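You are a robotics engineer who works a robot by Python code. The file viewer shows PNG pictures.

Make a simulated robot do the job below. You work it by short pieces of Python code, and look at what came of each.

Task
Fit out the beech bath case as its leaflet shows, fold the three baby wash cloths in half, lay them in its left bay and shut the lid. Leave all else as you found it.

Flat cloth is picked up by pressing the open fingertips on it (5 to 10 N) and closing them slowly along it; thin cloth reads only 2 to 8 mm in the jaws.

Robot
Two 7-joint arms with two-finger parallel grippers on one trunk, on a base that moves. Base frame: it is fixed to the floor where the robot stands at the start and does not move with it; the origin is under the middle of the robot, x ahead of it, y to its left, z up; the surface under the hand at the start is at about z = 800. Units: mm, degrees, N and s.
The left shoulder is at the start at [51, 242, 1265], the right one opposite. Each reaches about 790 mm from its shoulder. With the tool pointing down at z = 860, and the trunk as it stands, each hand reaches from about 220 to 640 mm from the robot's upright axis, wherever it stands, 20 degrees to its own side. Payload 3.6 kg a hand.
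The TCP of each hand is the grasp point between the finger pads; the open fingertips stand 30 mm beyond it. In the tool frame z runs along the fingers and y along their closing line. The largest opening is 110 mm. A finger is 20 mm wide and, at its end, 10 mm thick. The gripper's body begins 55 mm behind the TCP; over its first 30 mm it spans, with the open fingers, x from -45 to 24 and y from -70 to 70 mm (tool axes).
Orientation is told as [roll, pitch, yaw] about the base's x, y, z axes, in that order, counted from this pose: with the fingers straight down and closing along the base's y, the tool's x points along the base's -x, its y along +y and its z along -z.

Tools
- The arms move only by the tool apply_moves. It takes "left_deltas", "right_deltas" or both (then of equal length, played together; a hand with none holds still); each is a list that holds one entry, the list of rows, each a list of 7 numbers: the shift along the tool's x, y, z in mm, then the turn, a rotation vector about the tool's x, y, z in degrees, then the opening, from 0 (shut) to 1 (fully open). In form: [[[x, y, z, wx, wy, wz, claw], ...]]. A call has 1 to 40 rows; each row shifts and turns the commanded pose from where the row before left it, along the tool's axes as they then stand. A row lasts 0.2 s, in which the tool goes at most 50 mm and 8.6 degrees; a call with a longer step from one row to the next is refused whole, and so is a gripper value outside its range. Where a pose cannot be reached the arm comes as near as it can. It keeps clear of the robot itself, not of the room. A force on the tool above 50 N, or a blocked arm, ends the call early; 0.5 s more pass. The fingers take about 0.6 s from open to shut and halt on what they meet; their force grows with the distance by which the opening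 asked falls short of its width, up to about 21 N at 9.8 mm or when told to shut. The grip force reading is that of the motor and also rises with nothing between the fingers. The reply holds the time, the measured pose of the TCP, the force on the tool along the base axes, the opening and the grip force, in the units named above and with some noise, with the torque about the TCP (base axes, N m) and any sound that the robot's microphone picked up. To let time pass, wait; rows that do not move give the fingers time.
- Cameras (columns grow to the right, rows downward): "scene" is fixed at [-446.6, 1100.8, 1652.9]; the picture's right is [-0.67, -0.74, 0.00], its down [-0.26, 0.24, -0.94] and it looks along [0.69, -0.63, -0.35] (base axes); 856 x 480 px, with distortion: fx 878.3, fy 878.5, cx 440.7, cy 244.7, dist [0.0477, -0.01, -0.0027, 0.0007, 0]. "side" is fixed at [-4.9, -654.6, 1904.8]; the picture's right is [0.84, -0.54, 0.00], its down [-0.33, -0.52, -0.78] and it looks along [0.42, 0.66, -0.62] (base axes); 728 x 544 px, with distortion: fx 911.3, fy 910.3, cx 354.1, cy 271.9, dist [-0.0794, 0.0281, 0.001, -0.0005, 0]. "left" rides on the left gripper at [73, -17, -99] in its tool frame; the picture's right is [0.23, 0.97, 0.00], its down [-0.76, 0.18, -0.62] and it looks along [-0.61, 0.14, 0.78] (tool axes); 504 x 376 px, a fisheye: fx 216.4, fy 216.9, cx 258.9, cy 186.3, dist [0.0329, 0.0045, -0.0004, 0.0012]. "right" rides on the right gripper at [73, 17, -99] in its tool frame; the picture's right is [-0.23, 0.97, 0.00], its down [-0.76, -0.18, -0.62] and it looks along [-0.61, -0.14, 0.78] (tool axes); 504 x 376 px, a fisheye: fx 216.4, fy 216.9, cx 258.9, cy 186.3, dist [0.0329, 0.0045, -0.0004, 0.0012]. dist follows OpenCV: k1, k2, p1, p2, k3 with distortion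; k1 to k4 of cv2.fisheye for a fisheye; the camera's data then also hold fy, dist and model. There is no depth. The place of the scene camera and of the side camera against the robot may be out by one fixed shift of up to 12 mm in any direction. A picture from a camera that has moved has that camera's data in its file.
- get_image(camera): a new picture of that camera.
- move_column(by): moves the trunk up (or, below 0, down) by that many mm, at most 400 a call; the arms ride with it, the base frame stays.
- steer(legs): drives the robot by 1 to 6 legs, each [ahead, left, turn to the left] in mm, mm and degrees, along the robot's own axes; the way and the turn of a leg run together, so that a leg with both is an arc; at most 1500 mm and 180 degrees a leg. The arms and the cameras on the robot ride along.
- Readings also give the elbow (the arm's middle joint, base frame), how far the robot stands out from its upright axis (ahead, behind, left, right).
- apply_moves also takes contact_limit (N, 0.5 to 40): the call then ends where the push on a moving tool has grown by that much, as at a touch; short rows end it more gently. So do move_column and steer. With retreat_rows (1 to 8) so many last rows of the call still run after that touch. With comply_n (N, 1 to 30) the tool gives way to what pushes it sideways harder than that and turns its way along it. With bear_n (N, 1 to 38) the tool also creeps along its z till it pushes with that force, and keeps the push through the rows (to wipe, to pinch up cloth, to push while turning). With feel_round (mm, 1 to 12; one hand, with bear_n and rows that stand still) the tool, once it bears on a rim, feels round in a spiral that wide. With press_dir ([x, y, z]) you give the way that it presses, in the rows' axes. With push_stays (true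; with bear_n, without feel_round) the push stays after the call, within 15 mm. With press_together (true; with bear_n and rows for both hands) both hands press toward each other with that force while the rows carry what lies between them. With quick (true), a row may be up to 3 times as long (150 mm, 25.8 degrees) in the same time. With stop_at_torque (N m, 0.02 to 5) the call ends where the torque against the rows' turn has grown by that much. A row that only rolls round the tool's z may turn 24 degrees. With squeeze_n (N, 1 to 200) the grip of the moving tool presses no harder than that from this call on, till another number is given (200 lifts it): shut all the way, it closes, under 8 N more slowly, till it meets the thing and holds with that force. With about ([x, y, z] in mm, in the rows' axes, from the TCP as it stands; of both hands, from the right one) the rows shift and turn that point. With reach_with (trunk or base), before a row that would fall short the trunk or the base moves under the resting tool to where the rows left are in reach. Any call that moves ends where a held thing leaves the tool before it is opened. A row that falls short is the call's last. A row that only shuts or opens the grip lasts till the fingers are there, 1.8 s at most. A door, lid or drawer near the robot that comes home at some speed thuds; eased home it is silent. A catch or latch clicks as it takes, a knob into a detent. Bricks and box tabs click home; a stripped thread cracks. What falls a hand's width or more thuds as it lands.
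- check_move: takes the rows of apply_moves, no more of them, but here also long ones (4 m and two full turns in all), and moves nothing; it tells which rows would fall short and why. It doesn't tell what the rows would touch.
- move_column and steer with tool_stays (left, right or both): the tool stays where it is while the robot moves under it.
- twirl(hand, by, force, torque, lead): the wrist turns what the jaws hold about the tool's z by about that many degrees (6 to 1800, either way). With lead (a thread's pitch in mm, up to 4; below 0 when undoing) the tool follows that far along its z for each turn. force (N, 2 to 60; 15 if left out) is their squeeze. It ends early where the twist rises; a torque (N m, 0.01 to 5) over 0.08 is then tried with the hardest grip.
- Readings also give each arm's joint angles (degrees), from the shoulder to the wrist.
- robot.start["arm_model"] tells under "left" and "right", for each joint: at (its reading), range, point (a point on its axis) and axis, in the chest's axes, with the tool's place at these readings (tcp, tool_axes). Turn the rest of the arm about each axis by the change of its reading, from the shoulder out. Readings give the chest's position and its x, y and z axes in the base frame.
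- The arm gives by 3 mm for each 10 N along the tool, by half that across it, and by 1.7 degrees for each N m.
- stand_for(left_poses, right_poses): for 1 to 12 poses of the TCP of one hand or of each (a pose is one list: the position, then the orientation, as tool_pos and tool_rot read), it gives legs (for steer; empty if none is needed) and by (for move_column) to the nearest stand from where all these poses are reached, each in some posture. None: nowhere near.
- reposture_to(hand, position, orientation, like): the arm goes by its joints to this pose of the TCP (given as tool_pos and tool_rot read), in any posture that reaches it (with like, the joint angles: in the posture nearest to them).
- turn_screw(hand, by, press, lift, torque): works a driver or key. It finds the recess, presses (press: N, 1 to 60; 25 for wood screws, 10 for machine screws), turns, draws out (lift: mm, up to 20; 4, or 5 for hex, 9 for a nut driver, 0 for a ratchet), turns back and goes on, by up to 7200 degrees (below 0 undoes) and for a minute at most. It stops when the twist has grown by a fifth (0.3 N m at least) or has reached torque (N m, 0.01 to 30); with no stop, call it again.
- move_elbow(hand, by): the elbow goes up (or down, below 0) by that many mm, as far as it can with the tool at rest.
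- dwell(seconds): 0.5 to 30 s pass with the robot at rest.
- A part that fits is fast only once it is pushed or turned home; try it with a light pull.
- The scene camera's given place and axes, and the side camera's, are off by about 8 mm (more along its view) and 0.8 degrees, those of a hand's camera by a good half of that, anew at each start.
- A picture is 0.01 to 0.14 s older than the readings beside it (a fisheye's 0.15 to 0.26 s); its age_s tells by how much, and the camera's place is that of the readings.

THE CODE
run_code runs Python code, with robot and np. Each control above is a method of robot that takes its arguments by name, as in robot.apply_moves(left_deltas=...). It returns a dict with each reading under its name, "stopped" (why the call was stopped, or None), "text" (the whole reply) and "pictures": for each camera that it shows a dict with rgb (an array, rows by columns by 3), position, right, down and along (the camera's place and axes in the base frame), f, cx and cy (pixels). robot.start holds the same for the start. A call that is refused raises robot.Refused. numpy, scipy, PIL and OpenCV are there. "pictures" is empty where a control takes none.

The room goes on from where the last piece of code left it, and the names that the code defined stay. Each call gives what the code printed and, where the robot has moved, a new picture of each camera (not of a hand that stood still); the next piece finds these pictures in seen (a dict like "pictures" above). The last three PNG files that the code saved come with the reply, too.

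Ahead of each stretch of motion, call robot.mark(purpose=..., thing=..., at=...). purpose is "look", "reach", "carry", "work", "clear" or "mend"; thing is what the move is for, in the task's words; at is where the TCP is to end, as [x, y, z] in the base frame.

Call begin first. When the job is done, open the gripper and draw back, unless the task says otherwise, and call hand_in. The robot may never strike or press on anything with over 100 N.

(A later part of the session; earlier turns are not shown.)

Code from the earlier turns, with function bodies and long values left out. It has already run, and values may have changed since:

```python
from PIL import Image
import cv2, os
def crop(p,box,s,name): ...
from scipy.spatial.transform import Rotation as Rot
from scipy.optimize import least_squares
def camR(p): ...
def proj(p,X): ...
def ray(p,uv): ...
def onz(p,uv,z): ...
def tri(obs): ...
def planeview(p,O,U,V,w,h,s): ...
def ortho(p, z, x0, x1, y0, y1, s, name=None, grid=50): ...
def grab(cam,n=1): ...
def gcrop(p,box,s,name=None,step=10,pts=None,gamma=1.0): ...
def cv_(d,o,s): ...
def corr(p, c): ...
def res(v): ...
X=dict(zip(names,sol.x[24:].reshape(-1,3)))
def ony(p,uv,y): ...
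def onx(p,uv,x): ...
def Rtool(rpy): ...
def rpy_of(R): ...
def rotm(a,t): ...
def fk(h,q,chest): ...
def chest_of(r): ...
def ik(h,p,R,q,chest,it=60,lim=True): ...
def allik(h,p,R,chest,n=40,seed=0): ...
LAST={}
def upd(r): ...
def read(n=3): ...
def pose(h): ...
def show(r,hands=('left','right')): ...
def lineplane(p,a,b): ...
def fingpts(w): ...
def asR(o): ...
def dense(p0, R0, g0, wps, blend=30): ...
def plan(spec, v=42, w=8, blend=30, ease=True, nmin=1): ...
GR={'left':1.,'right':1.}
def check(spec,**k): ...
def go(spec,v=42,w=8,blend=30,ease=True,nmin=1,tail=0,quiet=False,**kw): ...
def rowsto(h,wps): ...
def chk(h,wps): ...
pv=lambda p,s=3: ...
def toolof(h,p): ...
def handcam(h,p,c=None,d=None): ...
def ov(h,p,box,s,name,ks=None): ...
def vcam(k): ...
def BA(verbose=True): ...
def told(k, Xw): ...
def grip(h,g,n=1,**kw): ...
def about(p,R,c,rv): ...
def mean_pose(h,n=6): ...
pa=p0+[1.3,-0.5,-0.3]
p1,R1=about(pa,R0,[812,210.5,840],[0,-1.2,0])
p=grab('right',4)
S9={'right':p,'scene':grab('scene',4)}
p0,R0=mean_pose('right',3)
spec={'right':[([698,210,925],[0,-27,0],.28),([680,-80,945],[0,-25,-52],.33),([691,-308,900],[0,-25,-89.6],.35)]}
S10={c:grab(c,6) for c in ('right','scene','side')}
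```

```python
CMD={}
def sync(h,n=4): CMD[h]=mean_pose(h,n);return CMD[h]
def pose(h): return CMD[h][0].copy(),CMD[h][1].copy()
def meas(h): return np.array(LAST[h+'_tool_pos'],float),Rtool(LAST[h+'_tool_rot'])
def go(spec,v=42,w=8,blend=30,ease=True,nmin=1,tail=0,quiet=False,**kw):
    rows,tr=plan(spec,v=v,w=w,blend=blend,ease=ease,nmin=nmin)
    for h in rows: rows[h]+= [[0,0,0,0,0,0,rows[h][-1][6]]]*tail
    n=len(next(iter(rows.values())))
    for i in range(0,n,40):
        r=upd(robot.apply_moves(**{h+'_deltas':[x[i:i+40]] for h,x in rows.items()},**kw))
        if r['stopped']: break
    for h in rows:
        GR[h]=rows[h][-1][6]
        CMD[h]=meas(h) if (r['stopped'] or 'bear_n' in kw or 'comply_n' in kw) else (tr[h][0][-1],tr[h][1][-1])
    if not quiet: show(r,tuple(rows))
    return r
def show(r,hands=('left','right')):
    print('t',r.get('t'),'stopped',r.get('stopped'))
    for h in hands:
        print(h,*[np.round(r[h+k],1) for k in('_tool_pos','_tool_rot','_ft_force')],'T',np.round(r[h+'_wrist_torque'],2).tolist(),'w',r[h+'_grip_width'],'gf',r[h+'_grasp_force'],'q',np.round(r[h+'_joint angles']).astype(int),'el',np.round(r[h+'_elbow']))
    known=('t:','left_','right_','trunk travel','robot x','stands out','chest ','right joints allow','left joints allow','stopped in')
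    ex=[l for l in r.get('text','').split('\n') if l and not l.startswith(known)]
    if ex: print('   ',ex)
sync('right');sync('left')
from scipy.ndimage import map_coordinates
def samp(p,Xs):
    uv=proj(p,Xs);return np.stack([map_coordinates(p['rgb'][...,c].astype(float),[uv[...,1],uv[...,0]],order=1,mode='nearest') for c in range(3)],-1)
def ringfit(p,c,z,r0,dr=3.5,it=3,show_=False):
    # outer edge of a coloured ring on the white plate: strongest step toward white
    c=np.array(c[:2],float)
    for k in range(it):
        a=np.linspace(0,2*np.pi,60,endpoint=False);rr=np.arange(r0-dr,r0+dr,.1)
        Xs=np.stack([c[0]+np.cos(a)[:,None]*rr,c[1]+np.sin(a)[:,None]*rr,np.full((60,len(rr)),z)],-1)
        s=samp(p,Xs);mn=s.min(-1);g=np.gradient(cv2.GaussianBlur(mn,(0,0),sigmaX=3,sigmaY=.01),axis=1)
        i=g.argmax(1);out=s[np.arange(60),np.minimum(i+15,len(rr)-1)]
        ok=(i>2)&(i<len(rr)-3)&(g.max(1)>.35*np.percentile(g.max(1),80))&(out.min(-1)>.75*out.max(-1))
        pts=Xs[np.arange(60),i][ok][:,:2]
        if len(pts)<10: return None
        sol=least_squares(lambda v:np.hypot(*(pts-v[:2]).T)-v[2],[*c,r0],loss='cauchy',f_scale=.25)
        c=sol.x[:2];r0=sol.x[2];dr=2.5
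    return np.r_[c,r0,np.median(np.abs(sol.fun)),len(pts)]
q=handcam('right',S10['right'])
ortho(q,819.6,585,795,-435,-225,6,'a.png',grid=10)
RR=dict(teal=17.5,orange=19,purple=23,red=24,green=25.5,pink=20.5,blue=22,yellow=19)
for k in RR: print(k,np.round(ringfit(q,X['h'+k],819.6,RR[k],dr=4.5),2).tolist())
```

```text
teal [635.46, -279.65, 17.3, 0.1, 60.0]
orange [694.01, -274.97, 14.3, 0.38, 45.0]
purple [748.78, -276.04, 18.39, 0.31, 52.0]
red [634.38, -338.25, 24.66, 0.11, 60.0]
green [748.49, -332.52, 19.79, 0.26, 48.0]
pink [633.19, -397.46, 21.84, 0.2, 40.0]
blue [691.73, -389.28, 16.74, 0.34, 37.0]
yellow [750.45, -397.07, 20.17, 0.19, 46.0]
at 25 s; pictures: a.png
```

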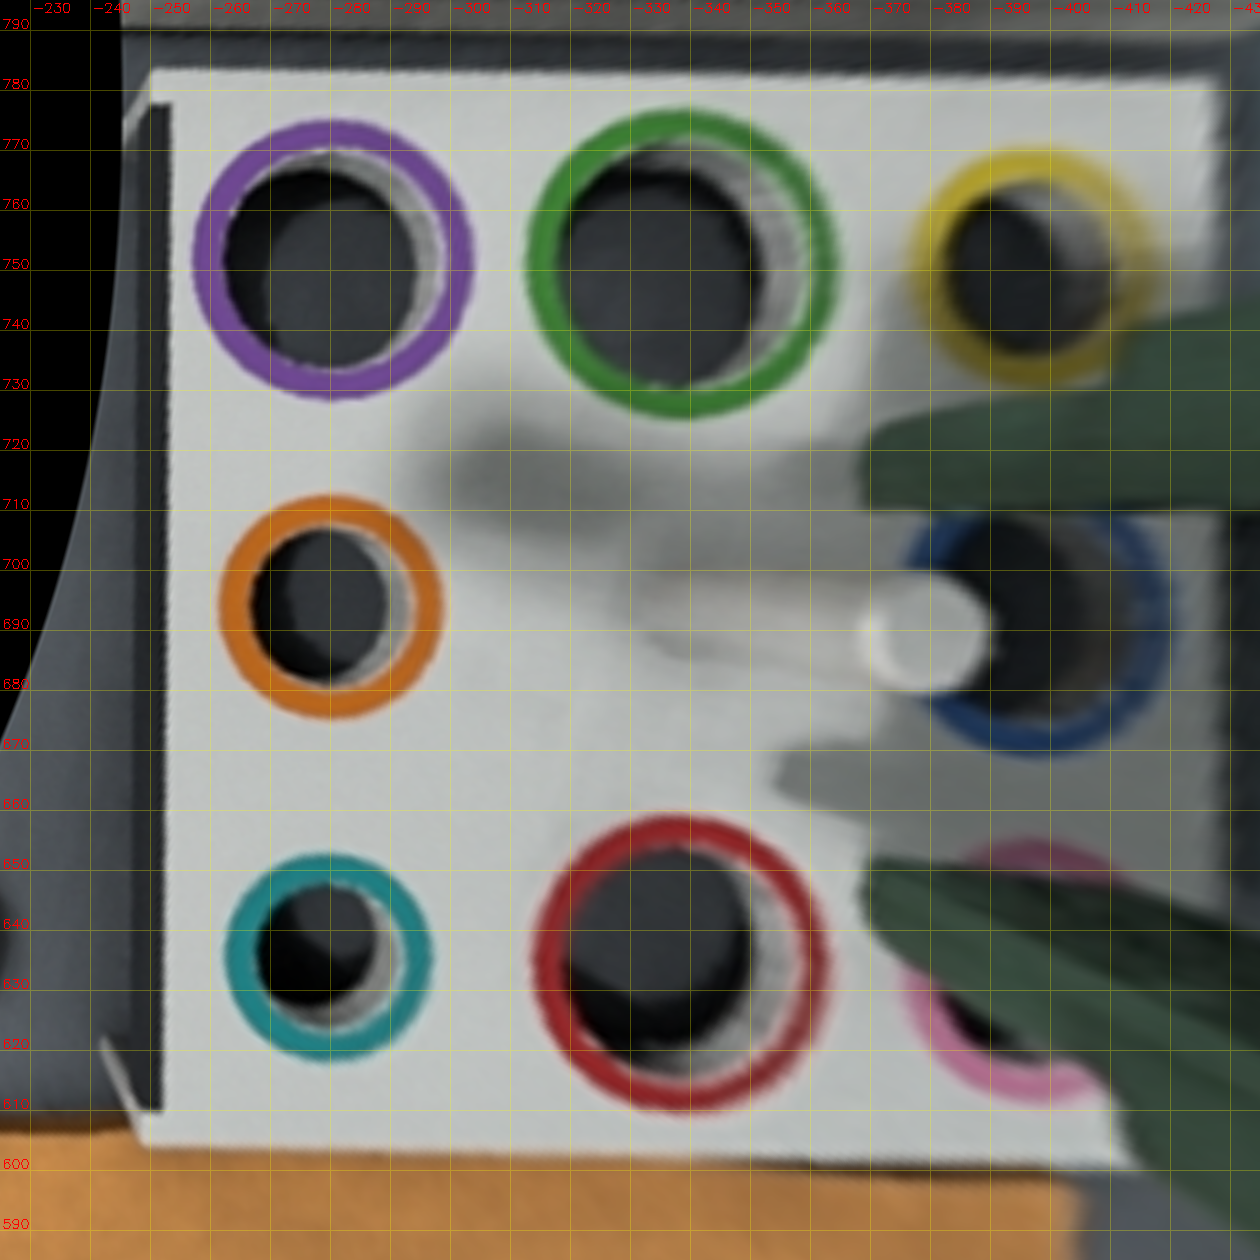

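```python
RR=dict(teal=17.3,orange=18.8,purple=23.4,red=24.7,green=26.0,pink=21.9,blue=23.0,yellow=20.2)
PIT=58.5
# rack frame as it lies in the case: x to the back, y to the left
HL=dict(yellow=(1,1),blue=(1,0),pink=(1,-1),green=(0,1),red=(0,-1),purple=(-1,1),orange=(-1,0),teal=(-1,-1))
def ringpts(p,c,R,ks,dr):
    out=[]
    for k in ks:
        a=np.linspace(0,2*np.pi,60,endpoint=False);rr=np.arange(RR[k]-dr,RR[k]+dr,.1)
        L=np.stack([HL[k][0]*PIT+np.cos(a)[:,None]*rr,HL[k][1]*PIT+np.sin(a)[:,None]*rr,np.zeros((60,len(rr)))],-1)
        Xs=c+L@R.T;s=samp(p,Xs);lum=s.min(-1)
        g=np.gradient(cv2.GaussianBlur(lum,(0,0),sigmaX=3,sigmaY=.01),axis=1);i=g.argmax(1);ar=np.arange(60)
        u=L[ar,i]-np.array([HL[k][0]*PIT,HL[k][1]*PIT,0]);u/=np.linalg.norm(u,axis=1)[:,None]
        o=samp(p,c+(L[ar,i]+2.2*u)@R.T);n=samp(p,c+(L[ar,i]-2.2*u)@R.T)
        uv=proj(p,Xs[ar,i])
        ok=(i>1)&(i<len(rr)-2)&(o.min(-1)>.8*o.max(-1))&(n.min(-1)<.78*n.max(-1))&(o.min(-1)>1.25*n.min(-1))&(o.min(-1)>35)&(uv[:,1]>3)
        if ok.sum()>=8: out+=[(k,ray(p,w)) for w in uv[ok]]
    return out
def rackfit(p,c,yaw,ks=None,prior=(3,1.),R=None,drs=(3,2,1.5),quiet=False):
    c=np.array(c,float);R=Rot.from_euler('z',yaw,degrees=True).as_matrix() if R is None else R;c0=c.copy();R0=R.copy();ks=ks or list(RR)
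    v=np.zeros(6)
    for dr in drs:
        pts=ringpts(p,c,R,ks,dr);D=np.array([d for k,d in pts]);C=np.array([HL[k] for k,d in pts])*PIT;r0=np.array([RR[k] for k,d in pts])
        def f(v):
            cc=c0+v[:3];Rr=Rot.from_rotvec(np.radians(v[3:])).as_matrix()@R0
            o=Rr.T@(p['position']-cc);d=D@Rr;Q=o[:2]-d[:,:2]*(o[2]/d[:,2:])
            return np.r_[(np.hypot(*(Q-C).T)-r0)/.3,v[2]/prior[0]*3,v[3:5]/prior[1]*3]
        s=least_squares(f,v,loss='soft_l1');v=s.x;c=c0+v[:3];R=Rot.from_rotvec(np.radians(v[3:])).as_matrix()@R0
    if not quiet: print('rack',np.round(c,2).tolist(),np.round(Rot.from_matrix(R).as_euler('xyz',degrees=True),2).tolist(),'rms %.2f'%(np.median(np.abs(s.fun[:-3]))*.3),{k:sum(a==k for a,b in pts) for k in ks})
    return c,R
rc,rR=rackfit(q,[692.9,-338.3,819.6],-90.7,prior=(10,3))
for k in RR:
    cc=rc+rR@np.array([*np.array(HL[k])*PIT,0]);f=ringfit(q,cc,cc[2],RR[k],dr=2.2,it=2);print(k,np.round(f[:2]-cc[:2],2).tolist(),np.round(f[2:],2).tolist())
```

```text
rack [692.94, -339.01, 819.08] [-0.6, -0.35, -90.79] rms 0.20 {'teal': 60, 'orange': 60, 'purple': 60, 'red': 60, 'green': 60, 'pink': 32, 'blue': 35, 'yellow': 51}
teal [0.06, -0.11] [17.35, 0.1, 60.0]
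orange [0.06, -0.05] [18.79, 0.1, 60.0]
purple [0.0, 0.0] [23.69, 0.1, 60.0]
red [-0.03, 0.02] [24.65, 0.13, 60.0]
green [-0.04, 0.1] [26.12, 0.12, 60.0]
pink [-0.19, -0.15] [21.78, 0.24, 40.0]
blue [-0.22, -0.05] [23.24, 0.25, 40.0]
yellow [0.07, 0.15] [20.26, 0.18, 46.0]
at 25 s; pictures: none, as the robot has not moved
```

```python
RR.update(purple=23.7,green=26.1,blue=23.2)
Rg=Rtool([0,-25,-90.8])
r=go({'right':[([693.0,-332.2,852.8],Rg,.27)]},v=22)
r=grip('right',0.)
S11={'right':grab('right',6)}
q=handcam('right',S11['right']);rc,rR=rackfit(q,rc,0,R=rR,ks=['teal','orange','purple','red','green','yellow','pink'],prior=(10,3))
t,R=toolof('right',S11['right']);print('in hand',R.T@(rc-t))
```

```text
t 26.5 stopped None
right [ 692.8 -331.   853.6] [  0.4 -24.9 -90.6] [0.3 0.2 2. ] T [0.09, 0.05, -0.02] w 31.1 gf 0.0 q [ 101   46 -123   64 -124   83  -89] el [ 434. -285. 1154.]
t 27.0 stopped None
right [ 692.6 -331.5  853.1] [  0.2 -24.9 -90.8] [ 1.2 -0.9  2.6] T [0.05, 0.18, 0.04] w 15.6 gf 21.0 q [ 101   46 -123   64 -124   83  -89] el [ 435. -284. 1153.]
rack [692.38, -332.01, 819.71] [-0.42, -0.16, -89.34] rms 0.09 {'teal': 60, 'orange': 60, 'purple': 46, 'red': 60, 'green': 60, 'yellow': 60, 'pink': 27}
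in hand [13.9 -0.5 30.1]
at 27 s; pictures: scene, right, side
```

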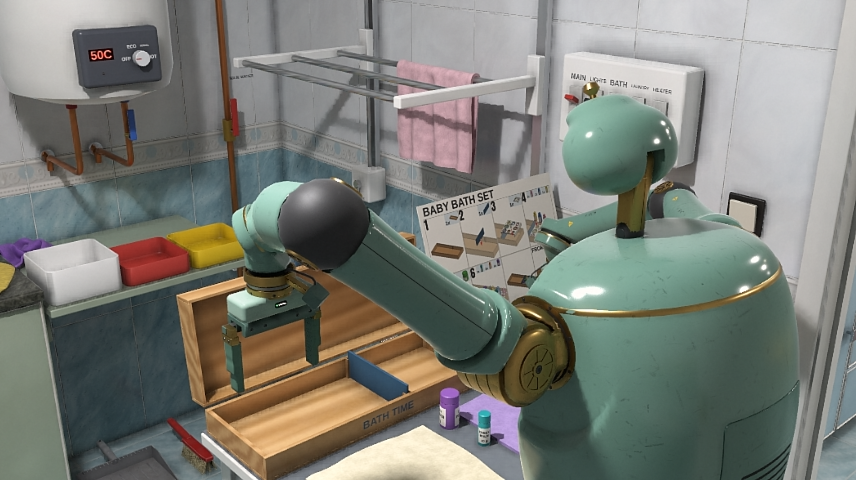

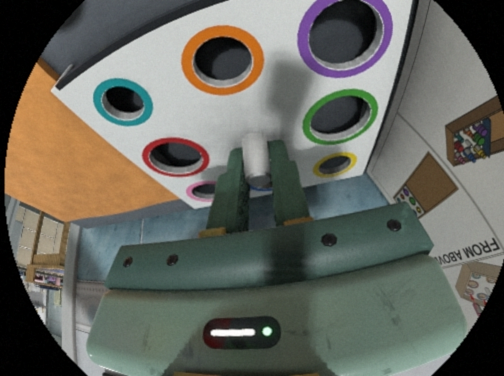

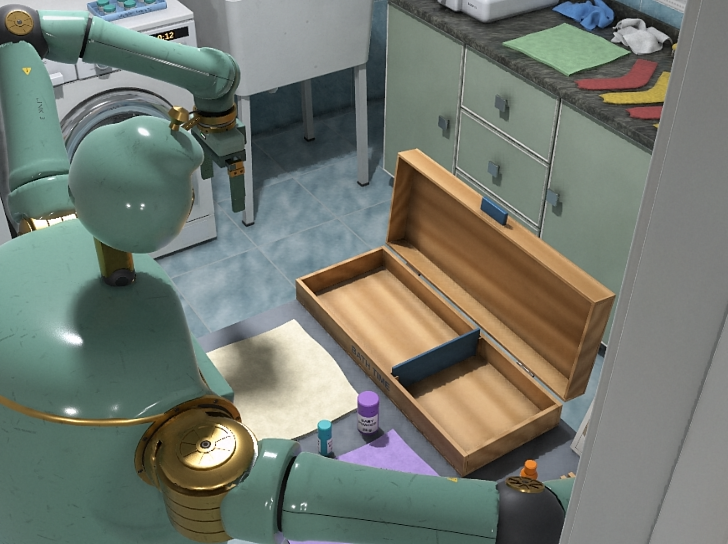

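```python
t,R=sync('right');HELD=(R.T@(rc-t),R.T@rR)
def toolfor(c,Rr):
    Rt=Rr@HELD[1].T;return np.array(c,float)-Rt@HELD[0],Rt
Rz=lambda a:Rot.from_euler('z',a,degrees=True).as_matrix()
Rlev=Rz(89.34)@rR
w1=toolfor([688,-331,908],Rz(-89.34)@Rlev);w2=toolfor([680,-130,914],Rz(-45)@Rlev);w3=toolfor([702,55,906],Rz(-7)@Rlev);w4=toolfor([722,108,876],Rz(.3)@Rlev)
print(w4[0],rpy_of(w4[1]))
spec={'right':[(*w,0) for w in(w1,w2,w3,w4)]}
check(spec,blend=[25,80,40],w=6.5)
robot.mark(purpose='carry',thing='bottle rack',at=list(w4[0]+[0,0,-48]))
r=go(spec,v=[28,40,40,25],blend=[25,80,40],w=6.5,tail=2)
S12={c:grab(c,6) for c in ('right','side')}
q=handcam('right',S12['right']);t,R=toolof('right',S12['right'])
rc,rR=rackfit(q,t+R@HELD[0],0,R=R@HELD[1],ks=['teal','orange','purple','red','green','yellow','pink'],prior=(10,3))
print('in hand',R.T@(rc-t))
ortho(q,843.6,600,840,-15,235,5.5,'a.png',grid=10)
gcrop(S12['side'],(370,280,580,490),6,'b.png',gamma=.9)
```

```text
[721.9 108.5 909.2] [  0.1 -25.1  -0.9]
18 rows: every row is in reach
  model right end q [ 106.   14. -115.   84. -127.   71. -120.] elbow [ 509. -125. 1188.] max err 0.0
t 31.6 stopped None
right [723.  109.1 910.7] [  0.1 -25.6  -1.1] [-0.5 -0.3 -1.6] T [0.03, -0.06, 0.02] w 15.6 gf 21.1 q [ 107   14 -116   84 -127   70 -119] el [ 509. -125. 1190.]
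rack [723.36, 108.9, 877.11] [-0.03, -0.68, 0.21] rms 0.10 {'teal': 60, 'orange': 60, 'purple': 46, 'red': 60, 'green': 60, 'yellow': 60, 'pink': 26}
in hand [14.  -0.3 30.2]
at 32 s; pictures: scene, right, side, a.png, b.png
```

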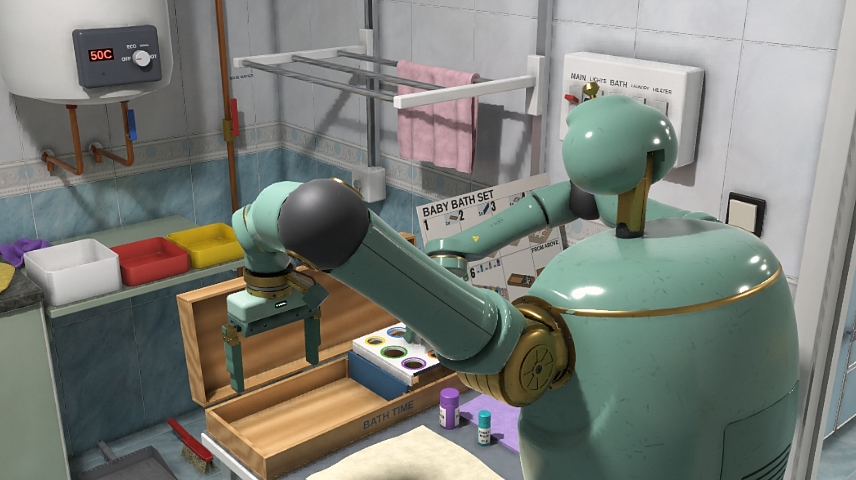

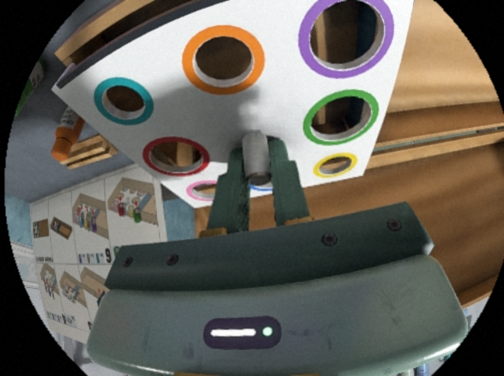

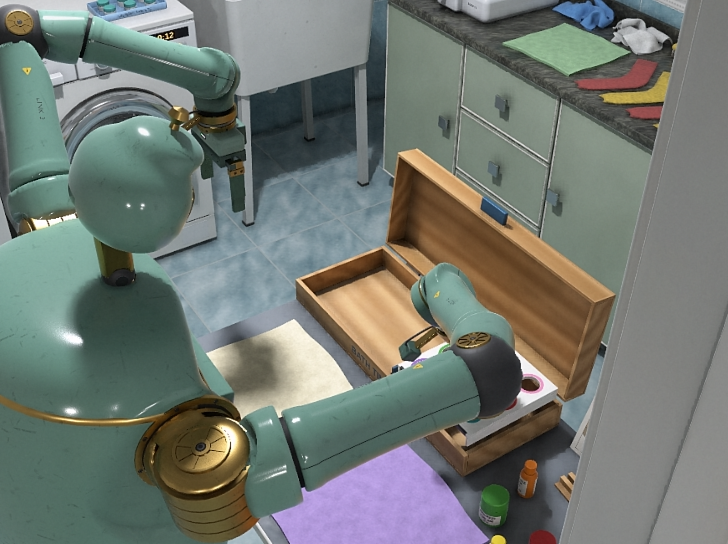

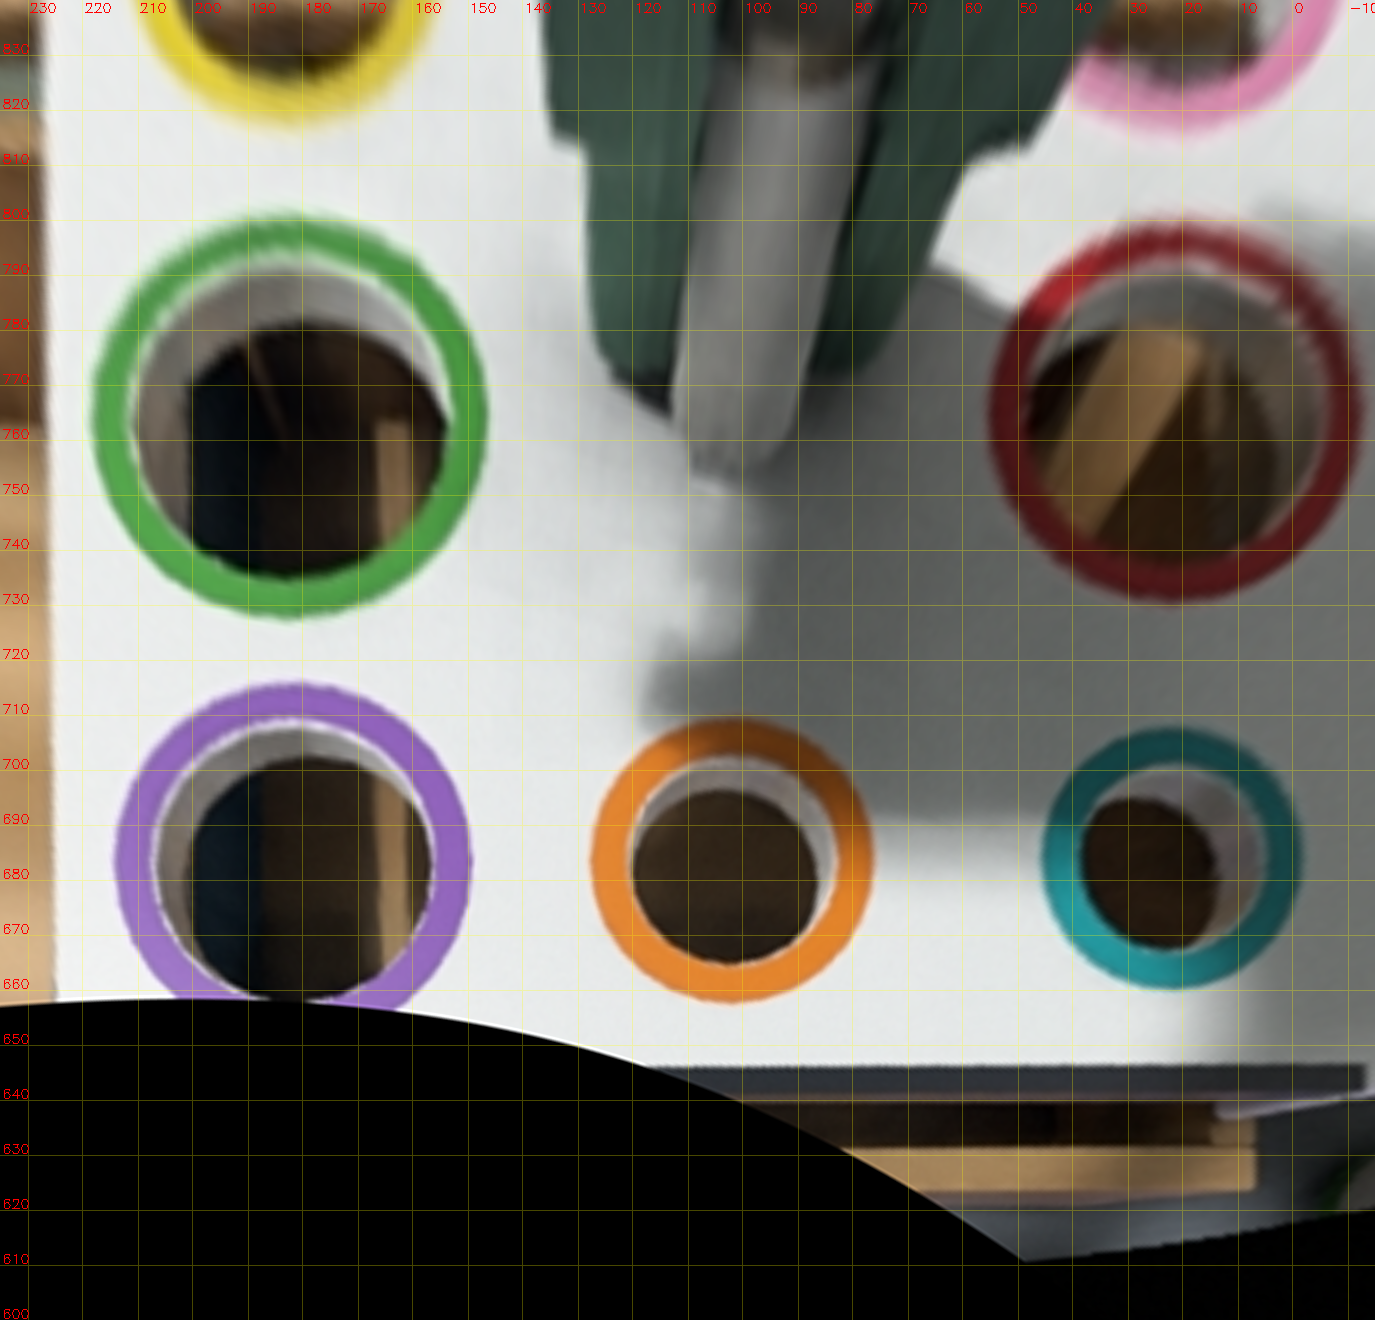

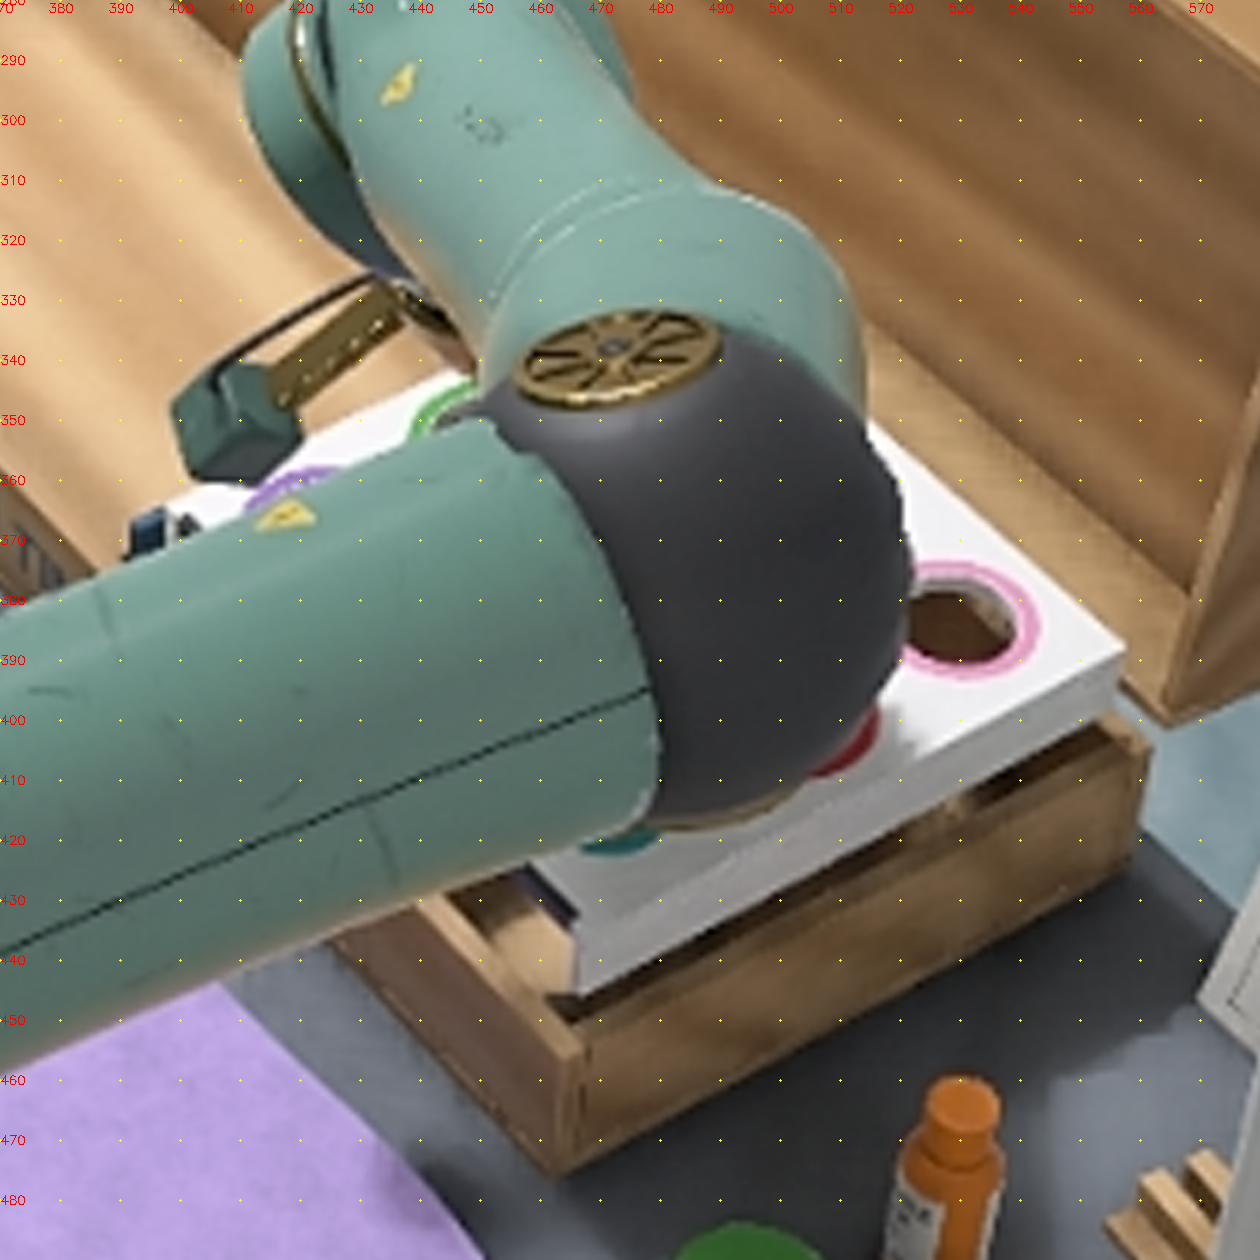

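```python
t,R=sync('right');HELD=(R.T@(rc-t),R.T@rR)
w=toolfor([722.5,108.1,870.5],Rot.from_euler('xyz',[0,-.1,.33],degrees=True).as_matrix())
r=go({'right':[(*w,0)]},v=4,ease=False,tail=2)
S13={c:grab(c,8) for c in ('right','side')}
q=handcam('right',S13['right']);t,R=toolof('right',S13['right'])
rc,rR=rackfit(q,t+R@HELD[0],0,R=R@HELD[1],ks=['teal','orange','purple','red','green','yellow','pink'],prior=(10,3))
im=ortho(q,843.6,615,655,-10,110,13,None,grid=5);Image.fromarray((255*(im/255.)**.6).astype(np.uint8)).save('a.png')
gcrop(S13['side'],(440,370,580,470),10,'b.png',gamma=.9)
print(q['position'])
```

```text
t 32.7 stopped None
right [722.4 107.8 903.9] [  0.4 -25.2  -1.2] [-0.3 -0.2 -1.5] T [0.02, -0.02, 0.02] w 15.6 gf 21.4 q [ 106   14 -116   84 -127   70 -119] el [ 509. -126. 1186.]
rack [722.62, 107.9, 870.38] [0.3, -0.31, 0.19] rms 0.10 {'teal': 60, 'orange': 60, 'purple': 46, 'red': 60, 'green': 60, 'yellow': 60, 'pink': 29}
[613.6 125.8 960.6]
at 33 s; pictures: scene, right, side, a.png, b.png
```

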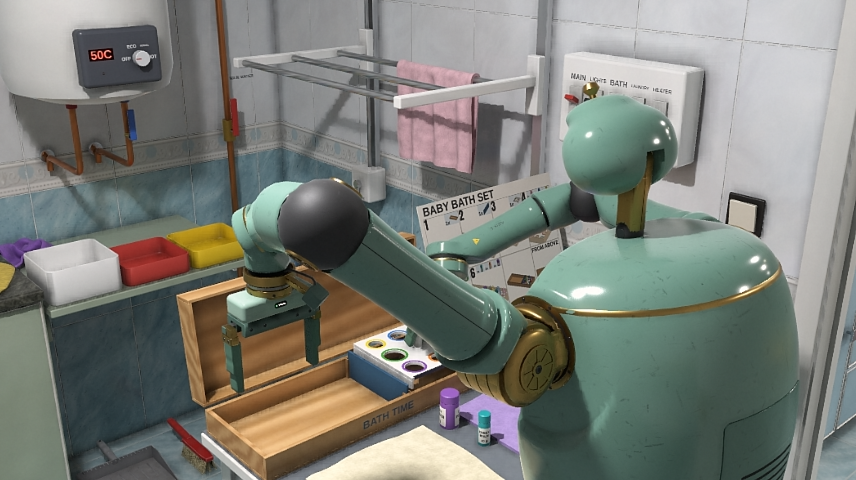

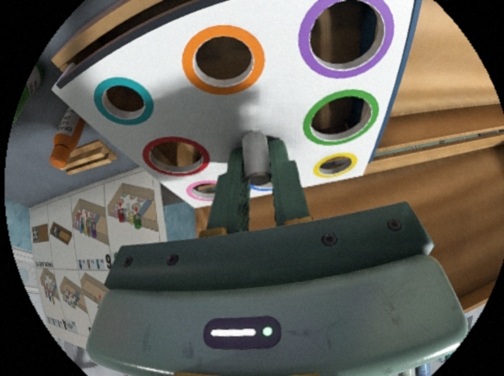

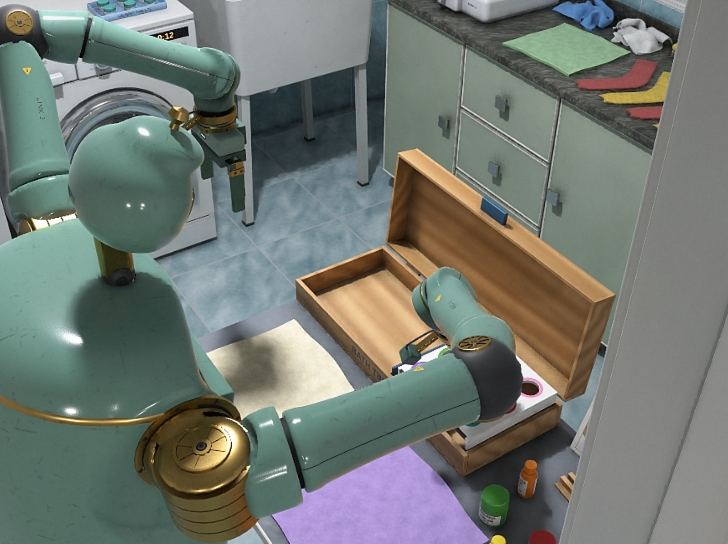

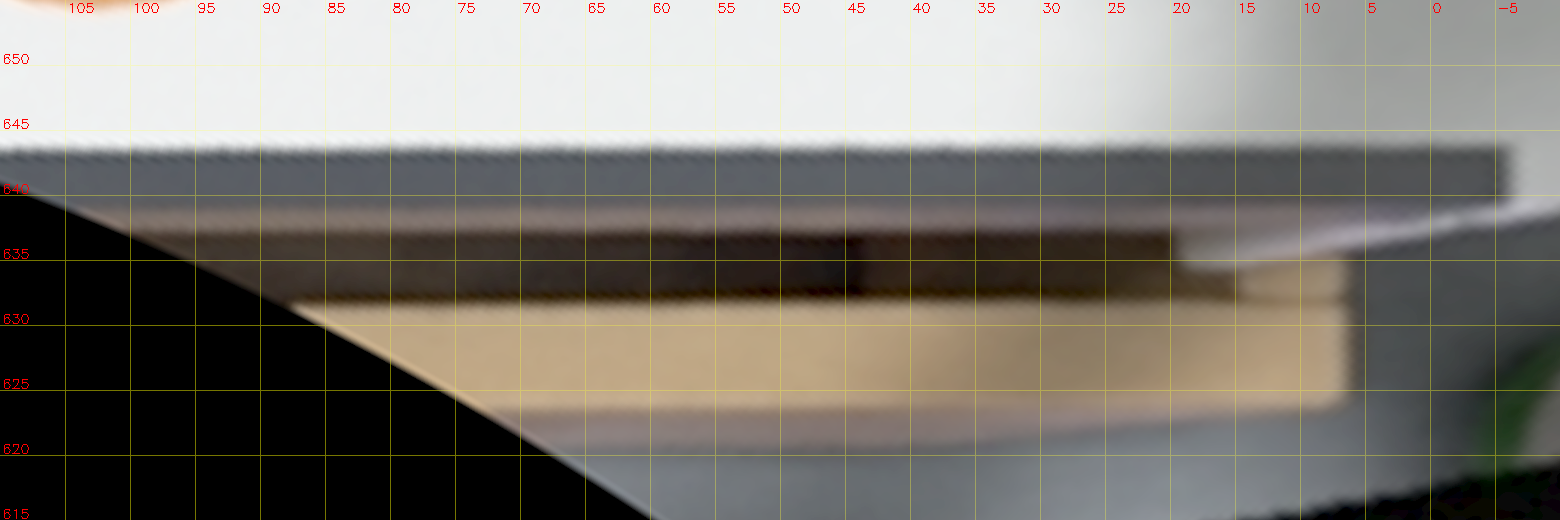

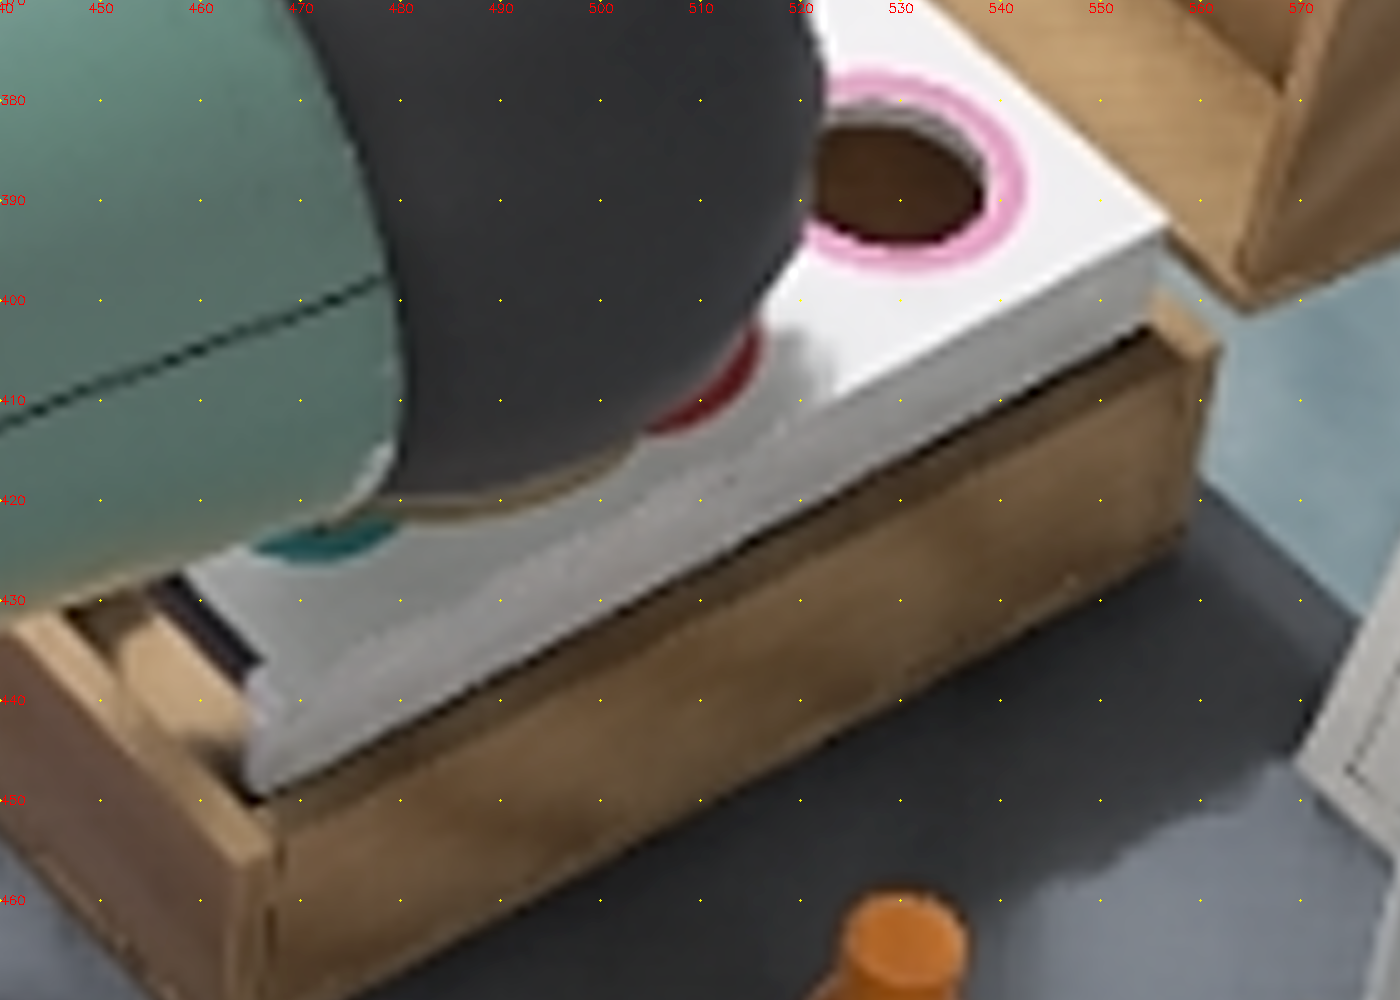

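```python
t,R=sync('right');HELD=(R.T@(rc-t),R.T@rR)
Rr=Rot.from_euler('xyz',[0.1,-.2,.3],degrees=True).as_matrix()
wa=toolfor([722.1,107.9,869.0],Rr);wb=toolfor([722.1,107.9,862],Rr);wc=toolfor([722.1,107.9,824],Rr)
r=go({'right':[(*wa,0),(*wb,0),(*wc,0)]},v=[1.5,2.5,5],blend=0,ease=False,contact_limit=4,tail=1)
S14={c:grab(c,4) for c in ('right','side')}
q=handcam('right',S14['right']);t,R=toolof('right',S14['right'])
rc,rR=rackfit(q,t+R@HELD[0],0,R=R@HELD[1],ks=['teal','orange','purple','red','green','yellow','pink'],prior=(10,3))
```

```text
t 36.0 stopped stopped in row 13 (right hand): the force on the tool changed by as much as was asked; the commanded pose now lies on the row's line, as far along as the tool got
right [721.9 108.4 860.5] [ -0.1 -24.8  -1. ] [-0.6  0.  -0.7] T [-0.06, -0.1, 0.01] w 15.6 gf 21.2 q [ 101   12 -117   80 -129   67 -117] el [ 512. -116. 1158.]
rack [721.67, 108.44, 826.97] [-0.13, 0.39, 0.35] rms 0.10 {'teal': 60, 'orange': 60, 'purple': 40, 'red': 57, 'green': 58, 'yellow': 60, 'pink': 31}
at 36 s; pictures: scene, right, side
```

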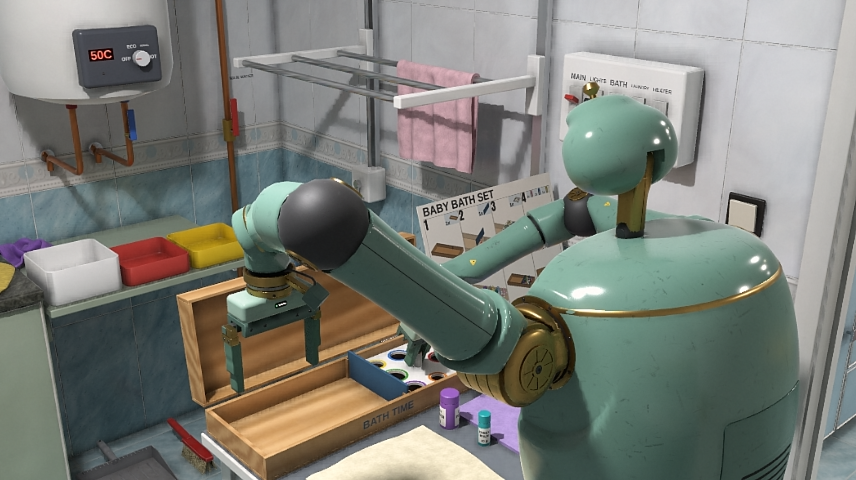

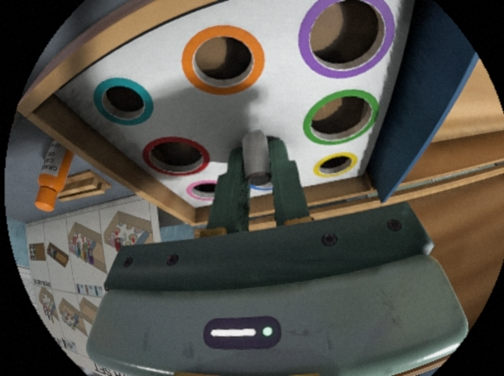

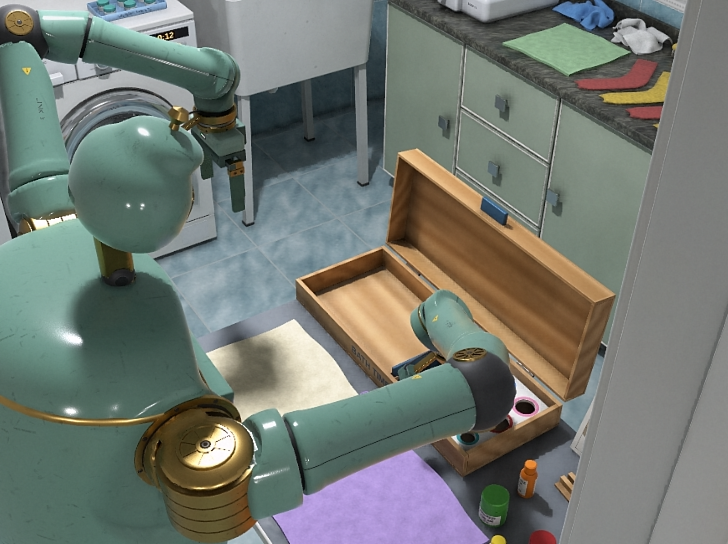

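```python
print(LAST['t'],LAST['right_tool_pos'],LAST['right_grip_width'],GR,rc)
p=grab('right',3);print(toolof('right',p)[0])
RACK=(rc.copy(),Rz(.33))
BOT=['yellow','blue','pink','green','red','teal','orange','purple']
ps=vcam('scene0')
ims=[]
for k in BOT:
    c=X[k];d=c-ps['position'];d[2]=0;d/=np.linalg.norm(d);U=np.array([d[1],-d[0],0])
    im=planeview(ps,np.array([c[0],c[1],885])-U*30,U,[0,0,-1],60,105,6).copy()
    for z in range(790,890,10):
        cv2.line(im,(0,(885-z)*6),(20,(885-z)*6),(255,255,0),1);cv2.putText(im,str(z),(0,(885-z)*6-2),0,.4,(255,0,0),1)
    for u in range(0,61,5): cv2.line(im,(u*6,0),(u*6,14 if u%10==0 else 7),(255,255,0),1)
    ims.append(im);print(k,c)
Image.fromarray(np.vstack([np.hstack(ims[:4]),np.hstack(ims[4:])])).save('a.png')
```

```text
36.0 [721.9, 108.4, 860.5] 15.6 {'left': 1.0, 'right': 0.0} [721.7 108.4 827. ]
[721.8 108.8 860.2]
yellow [ 556.1 -147.9  868.8]
blue [ 424.1 -146.9  870. ]
pink [ 494.3 -135.4  863.5]
green [615.4 -75.5 844.4]
red [ 621.4 -169.5  844.2]
teal [472.9 164.5 855.9]
orange [686.3 -66.2 859.2]
purple [556.4 170.3 862.6]
at 36 s; pictures: a.png
```

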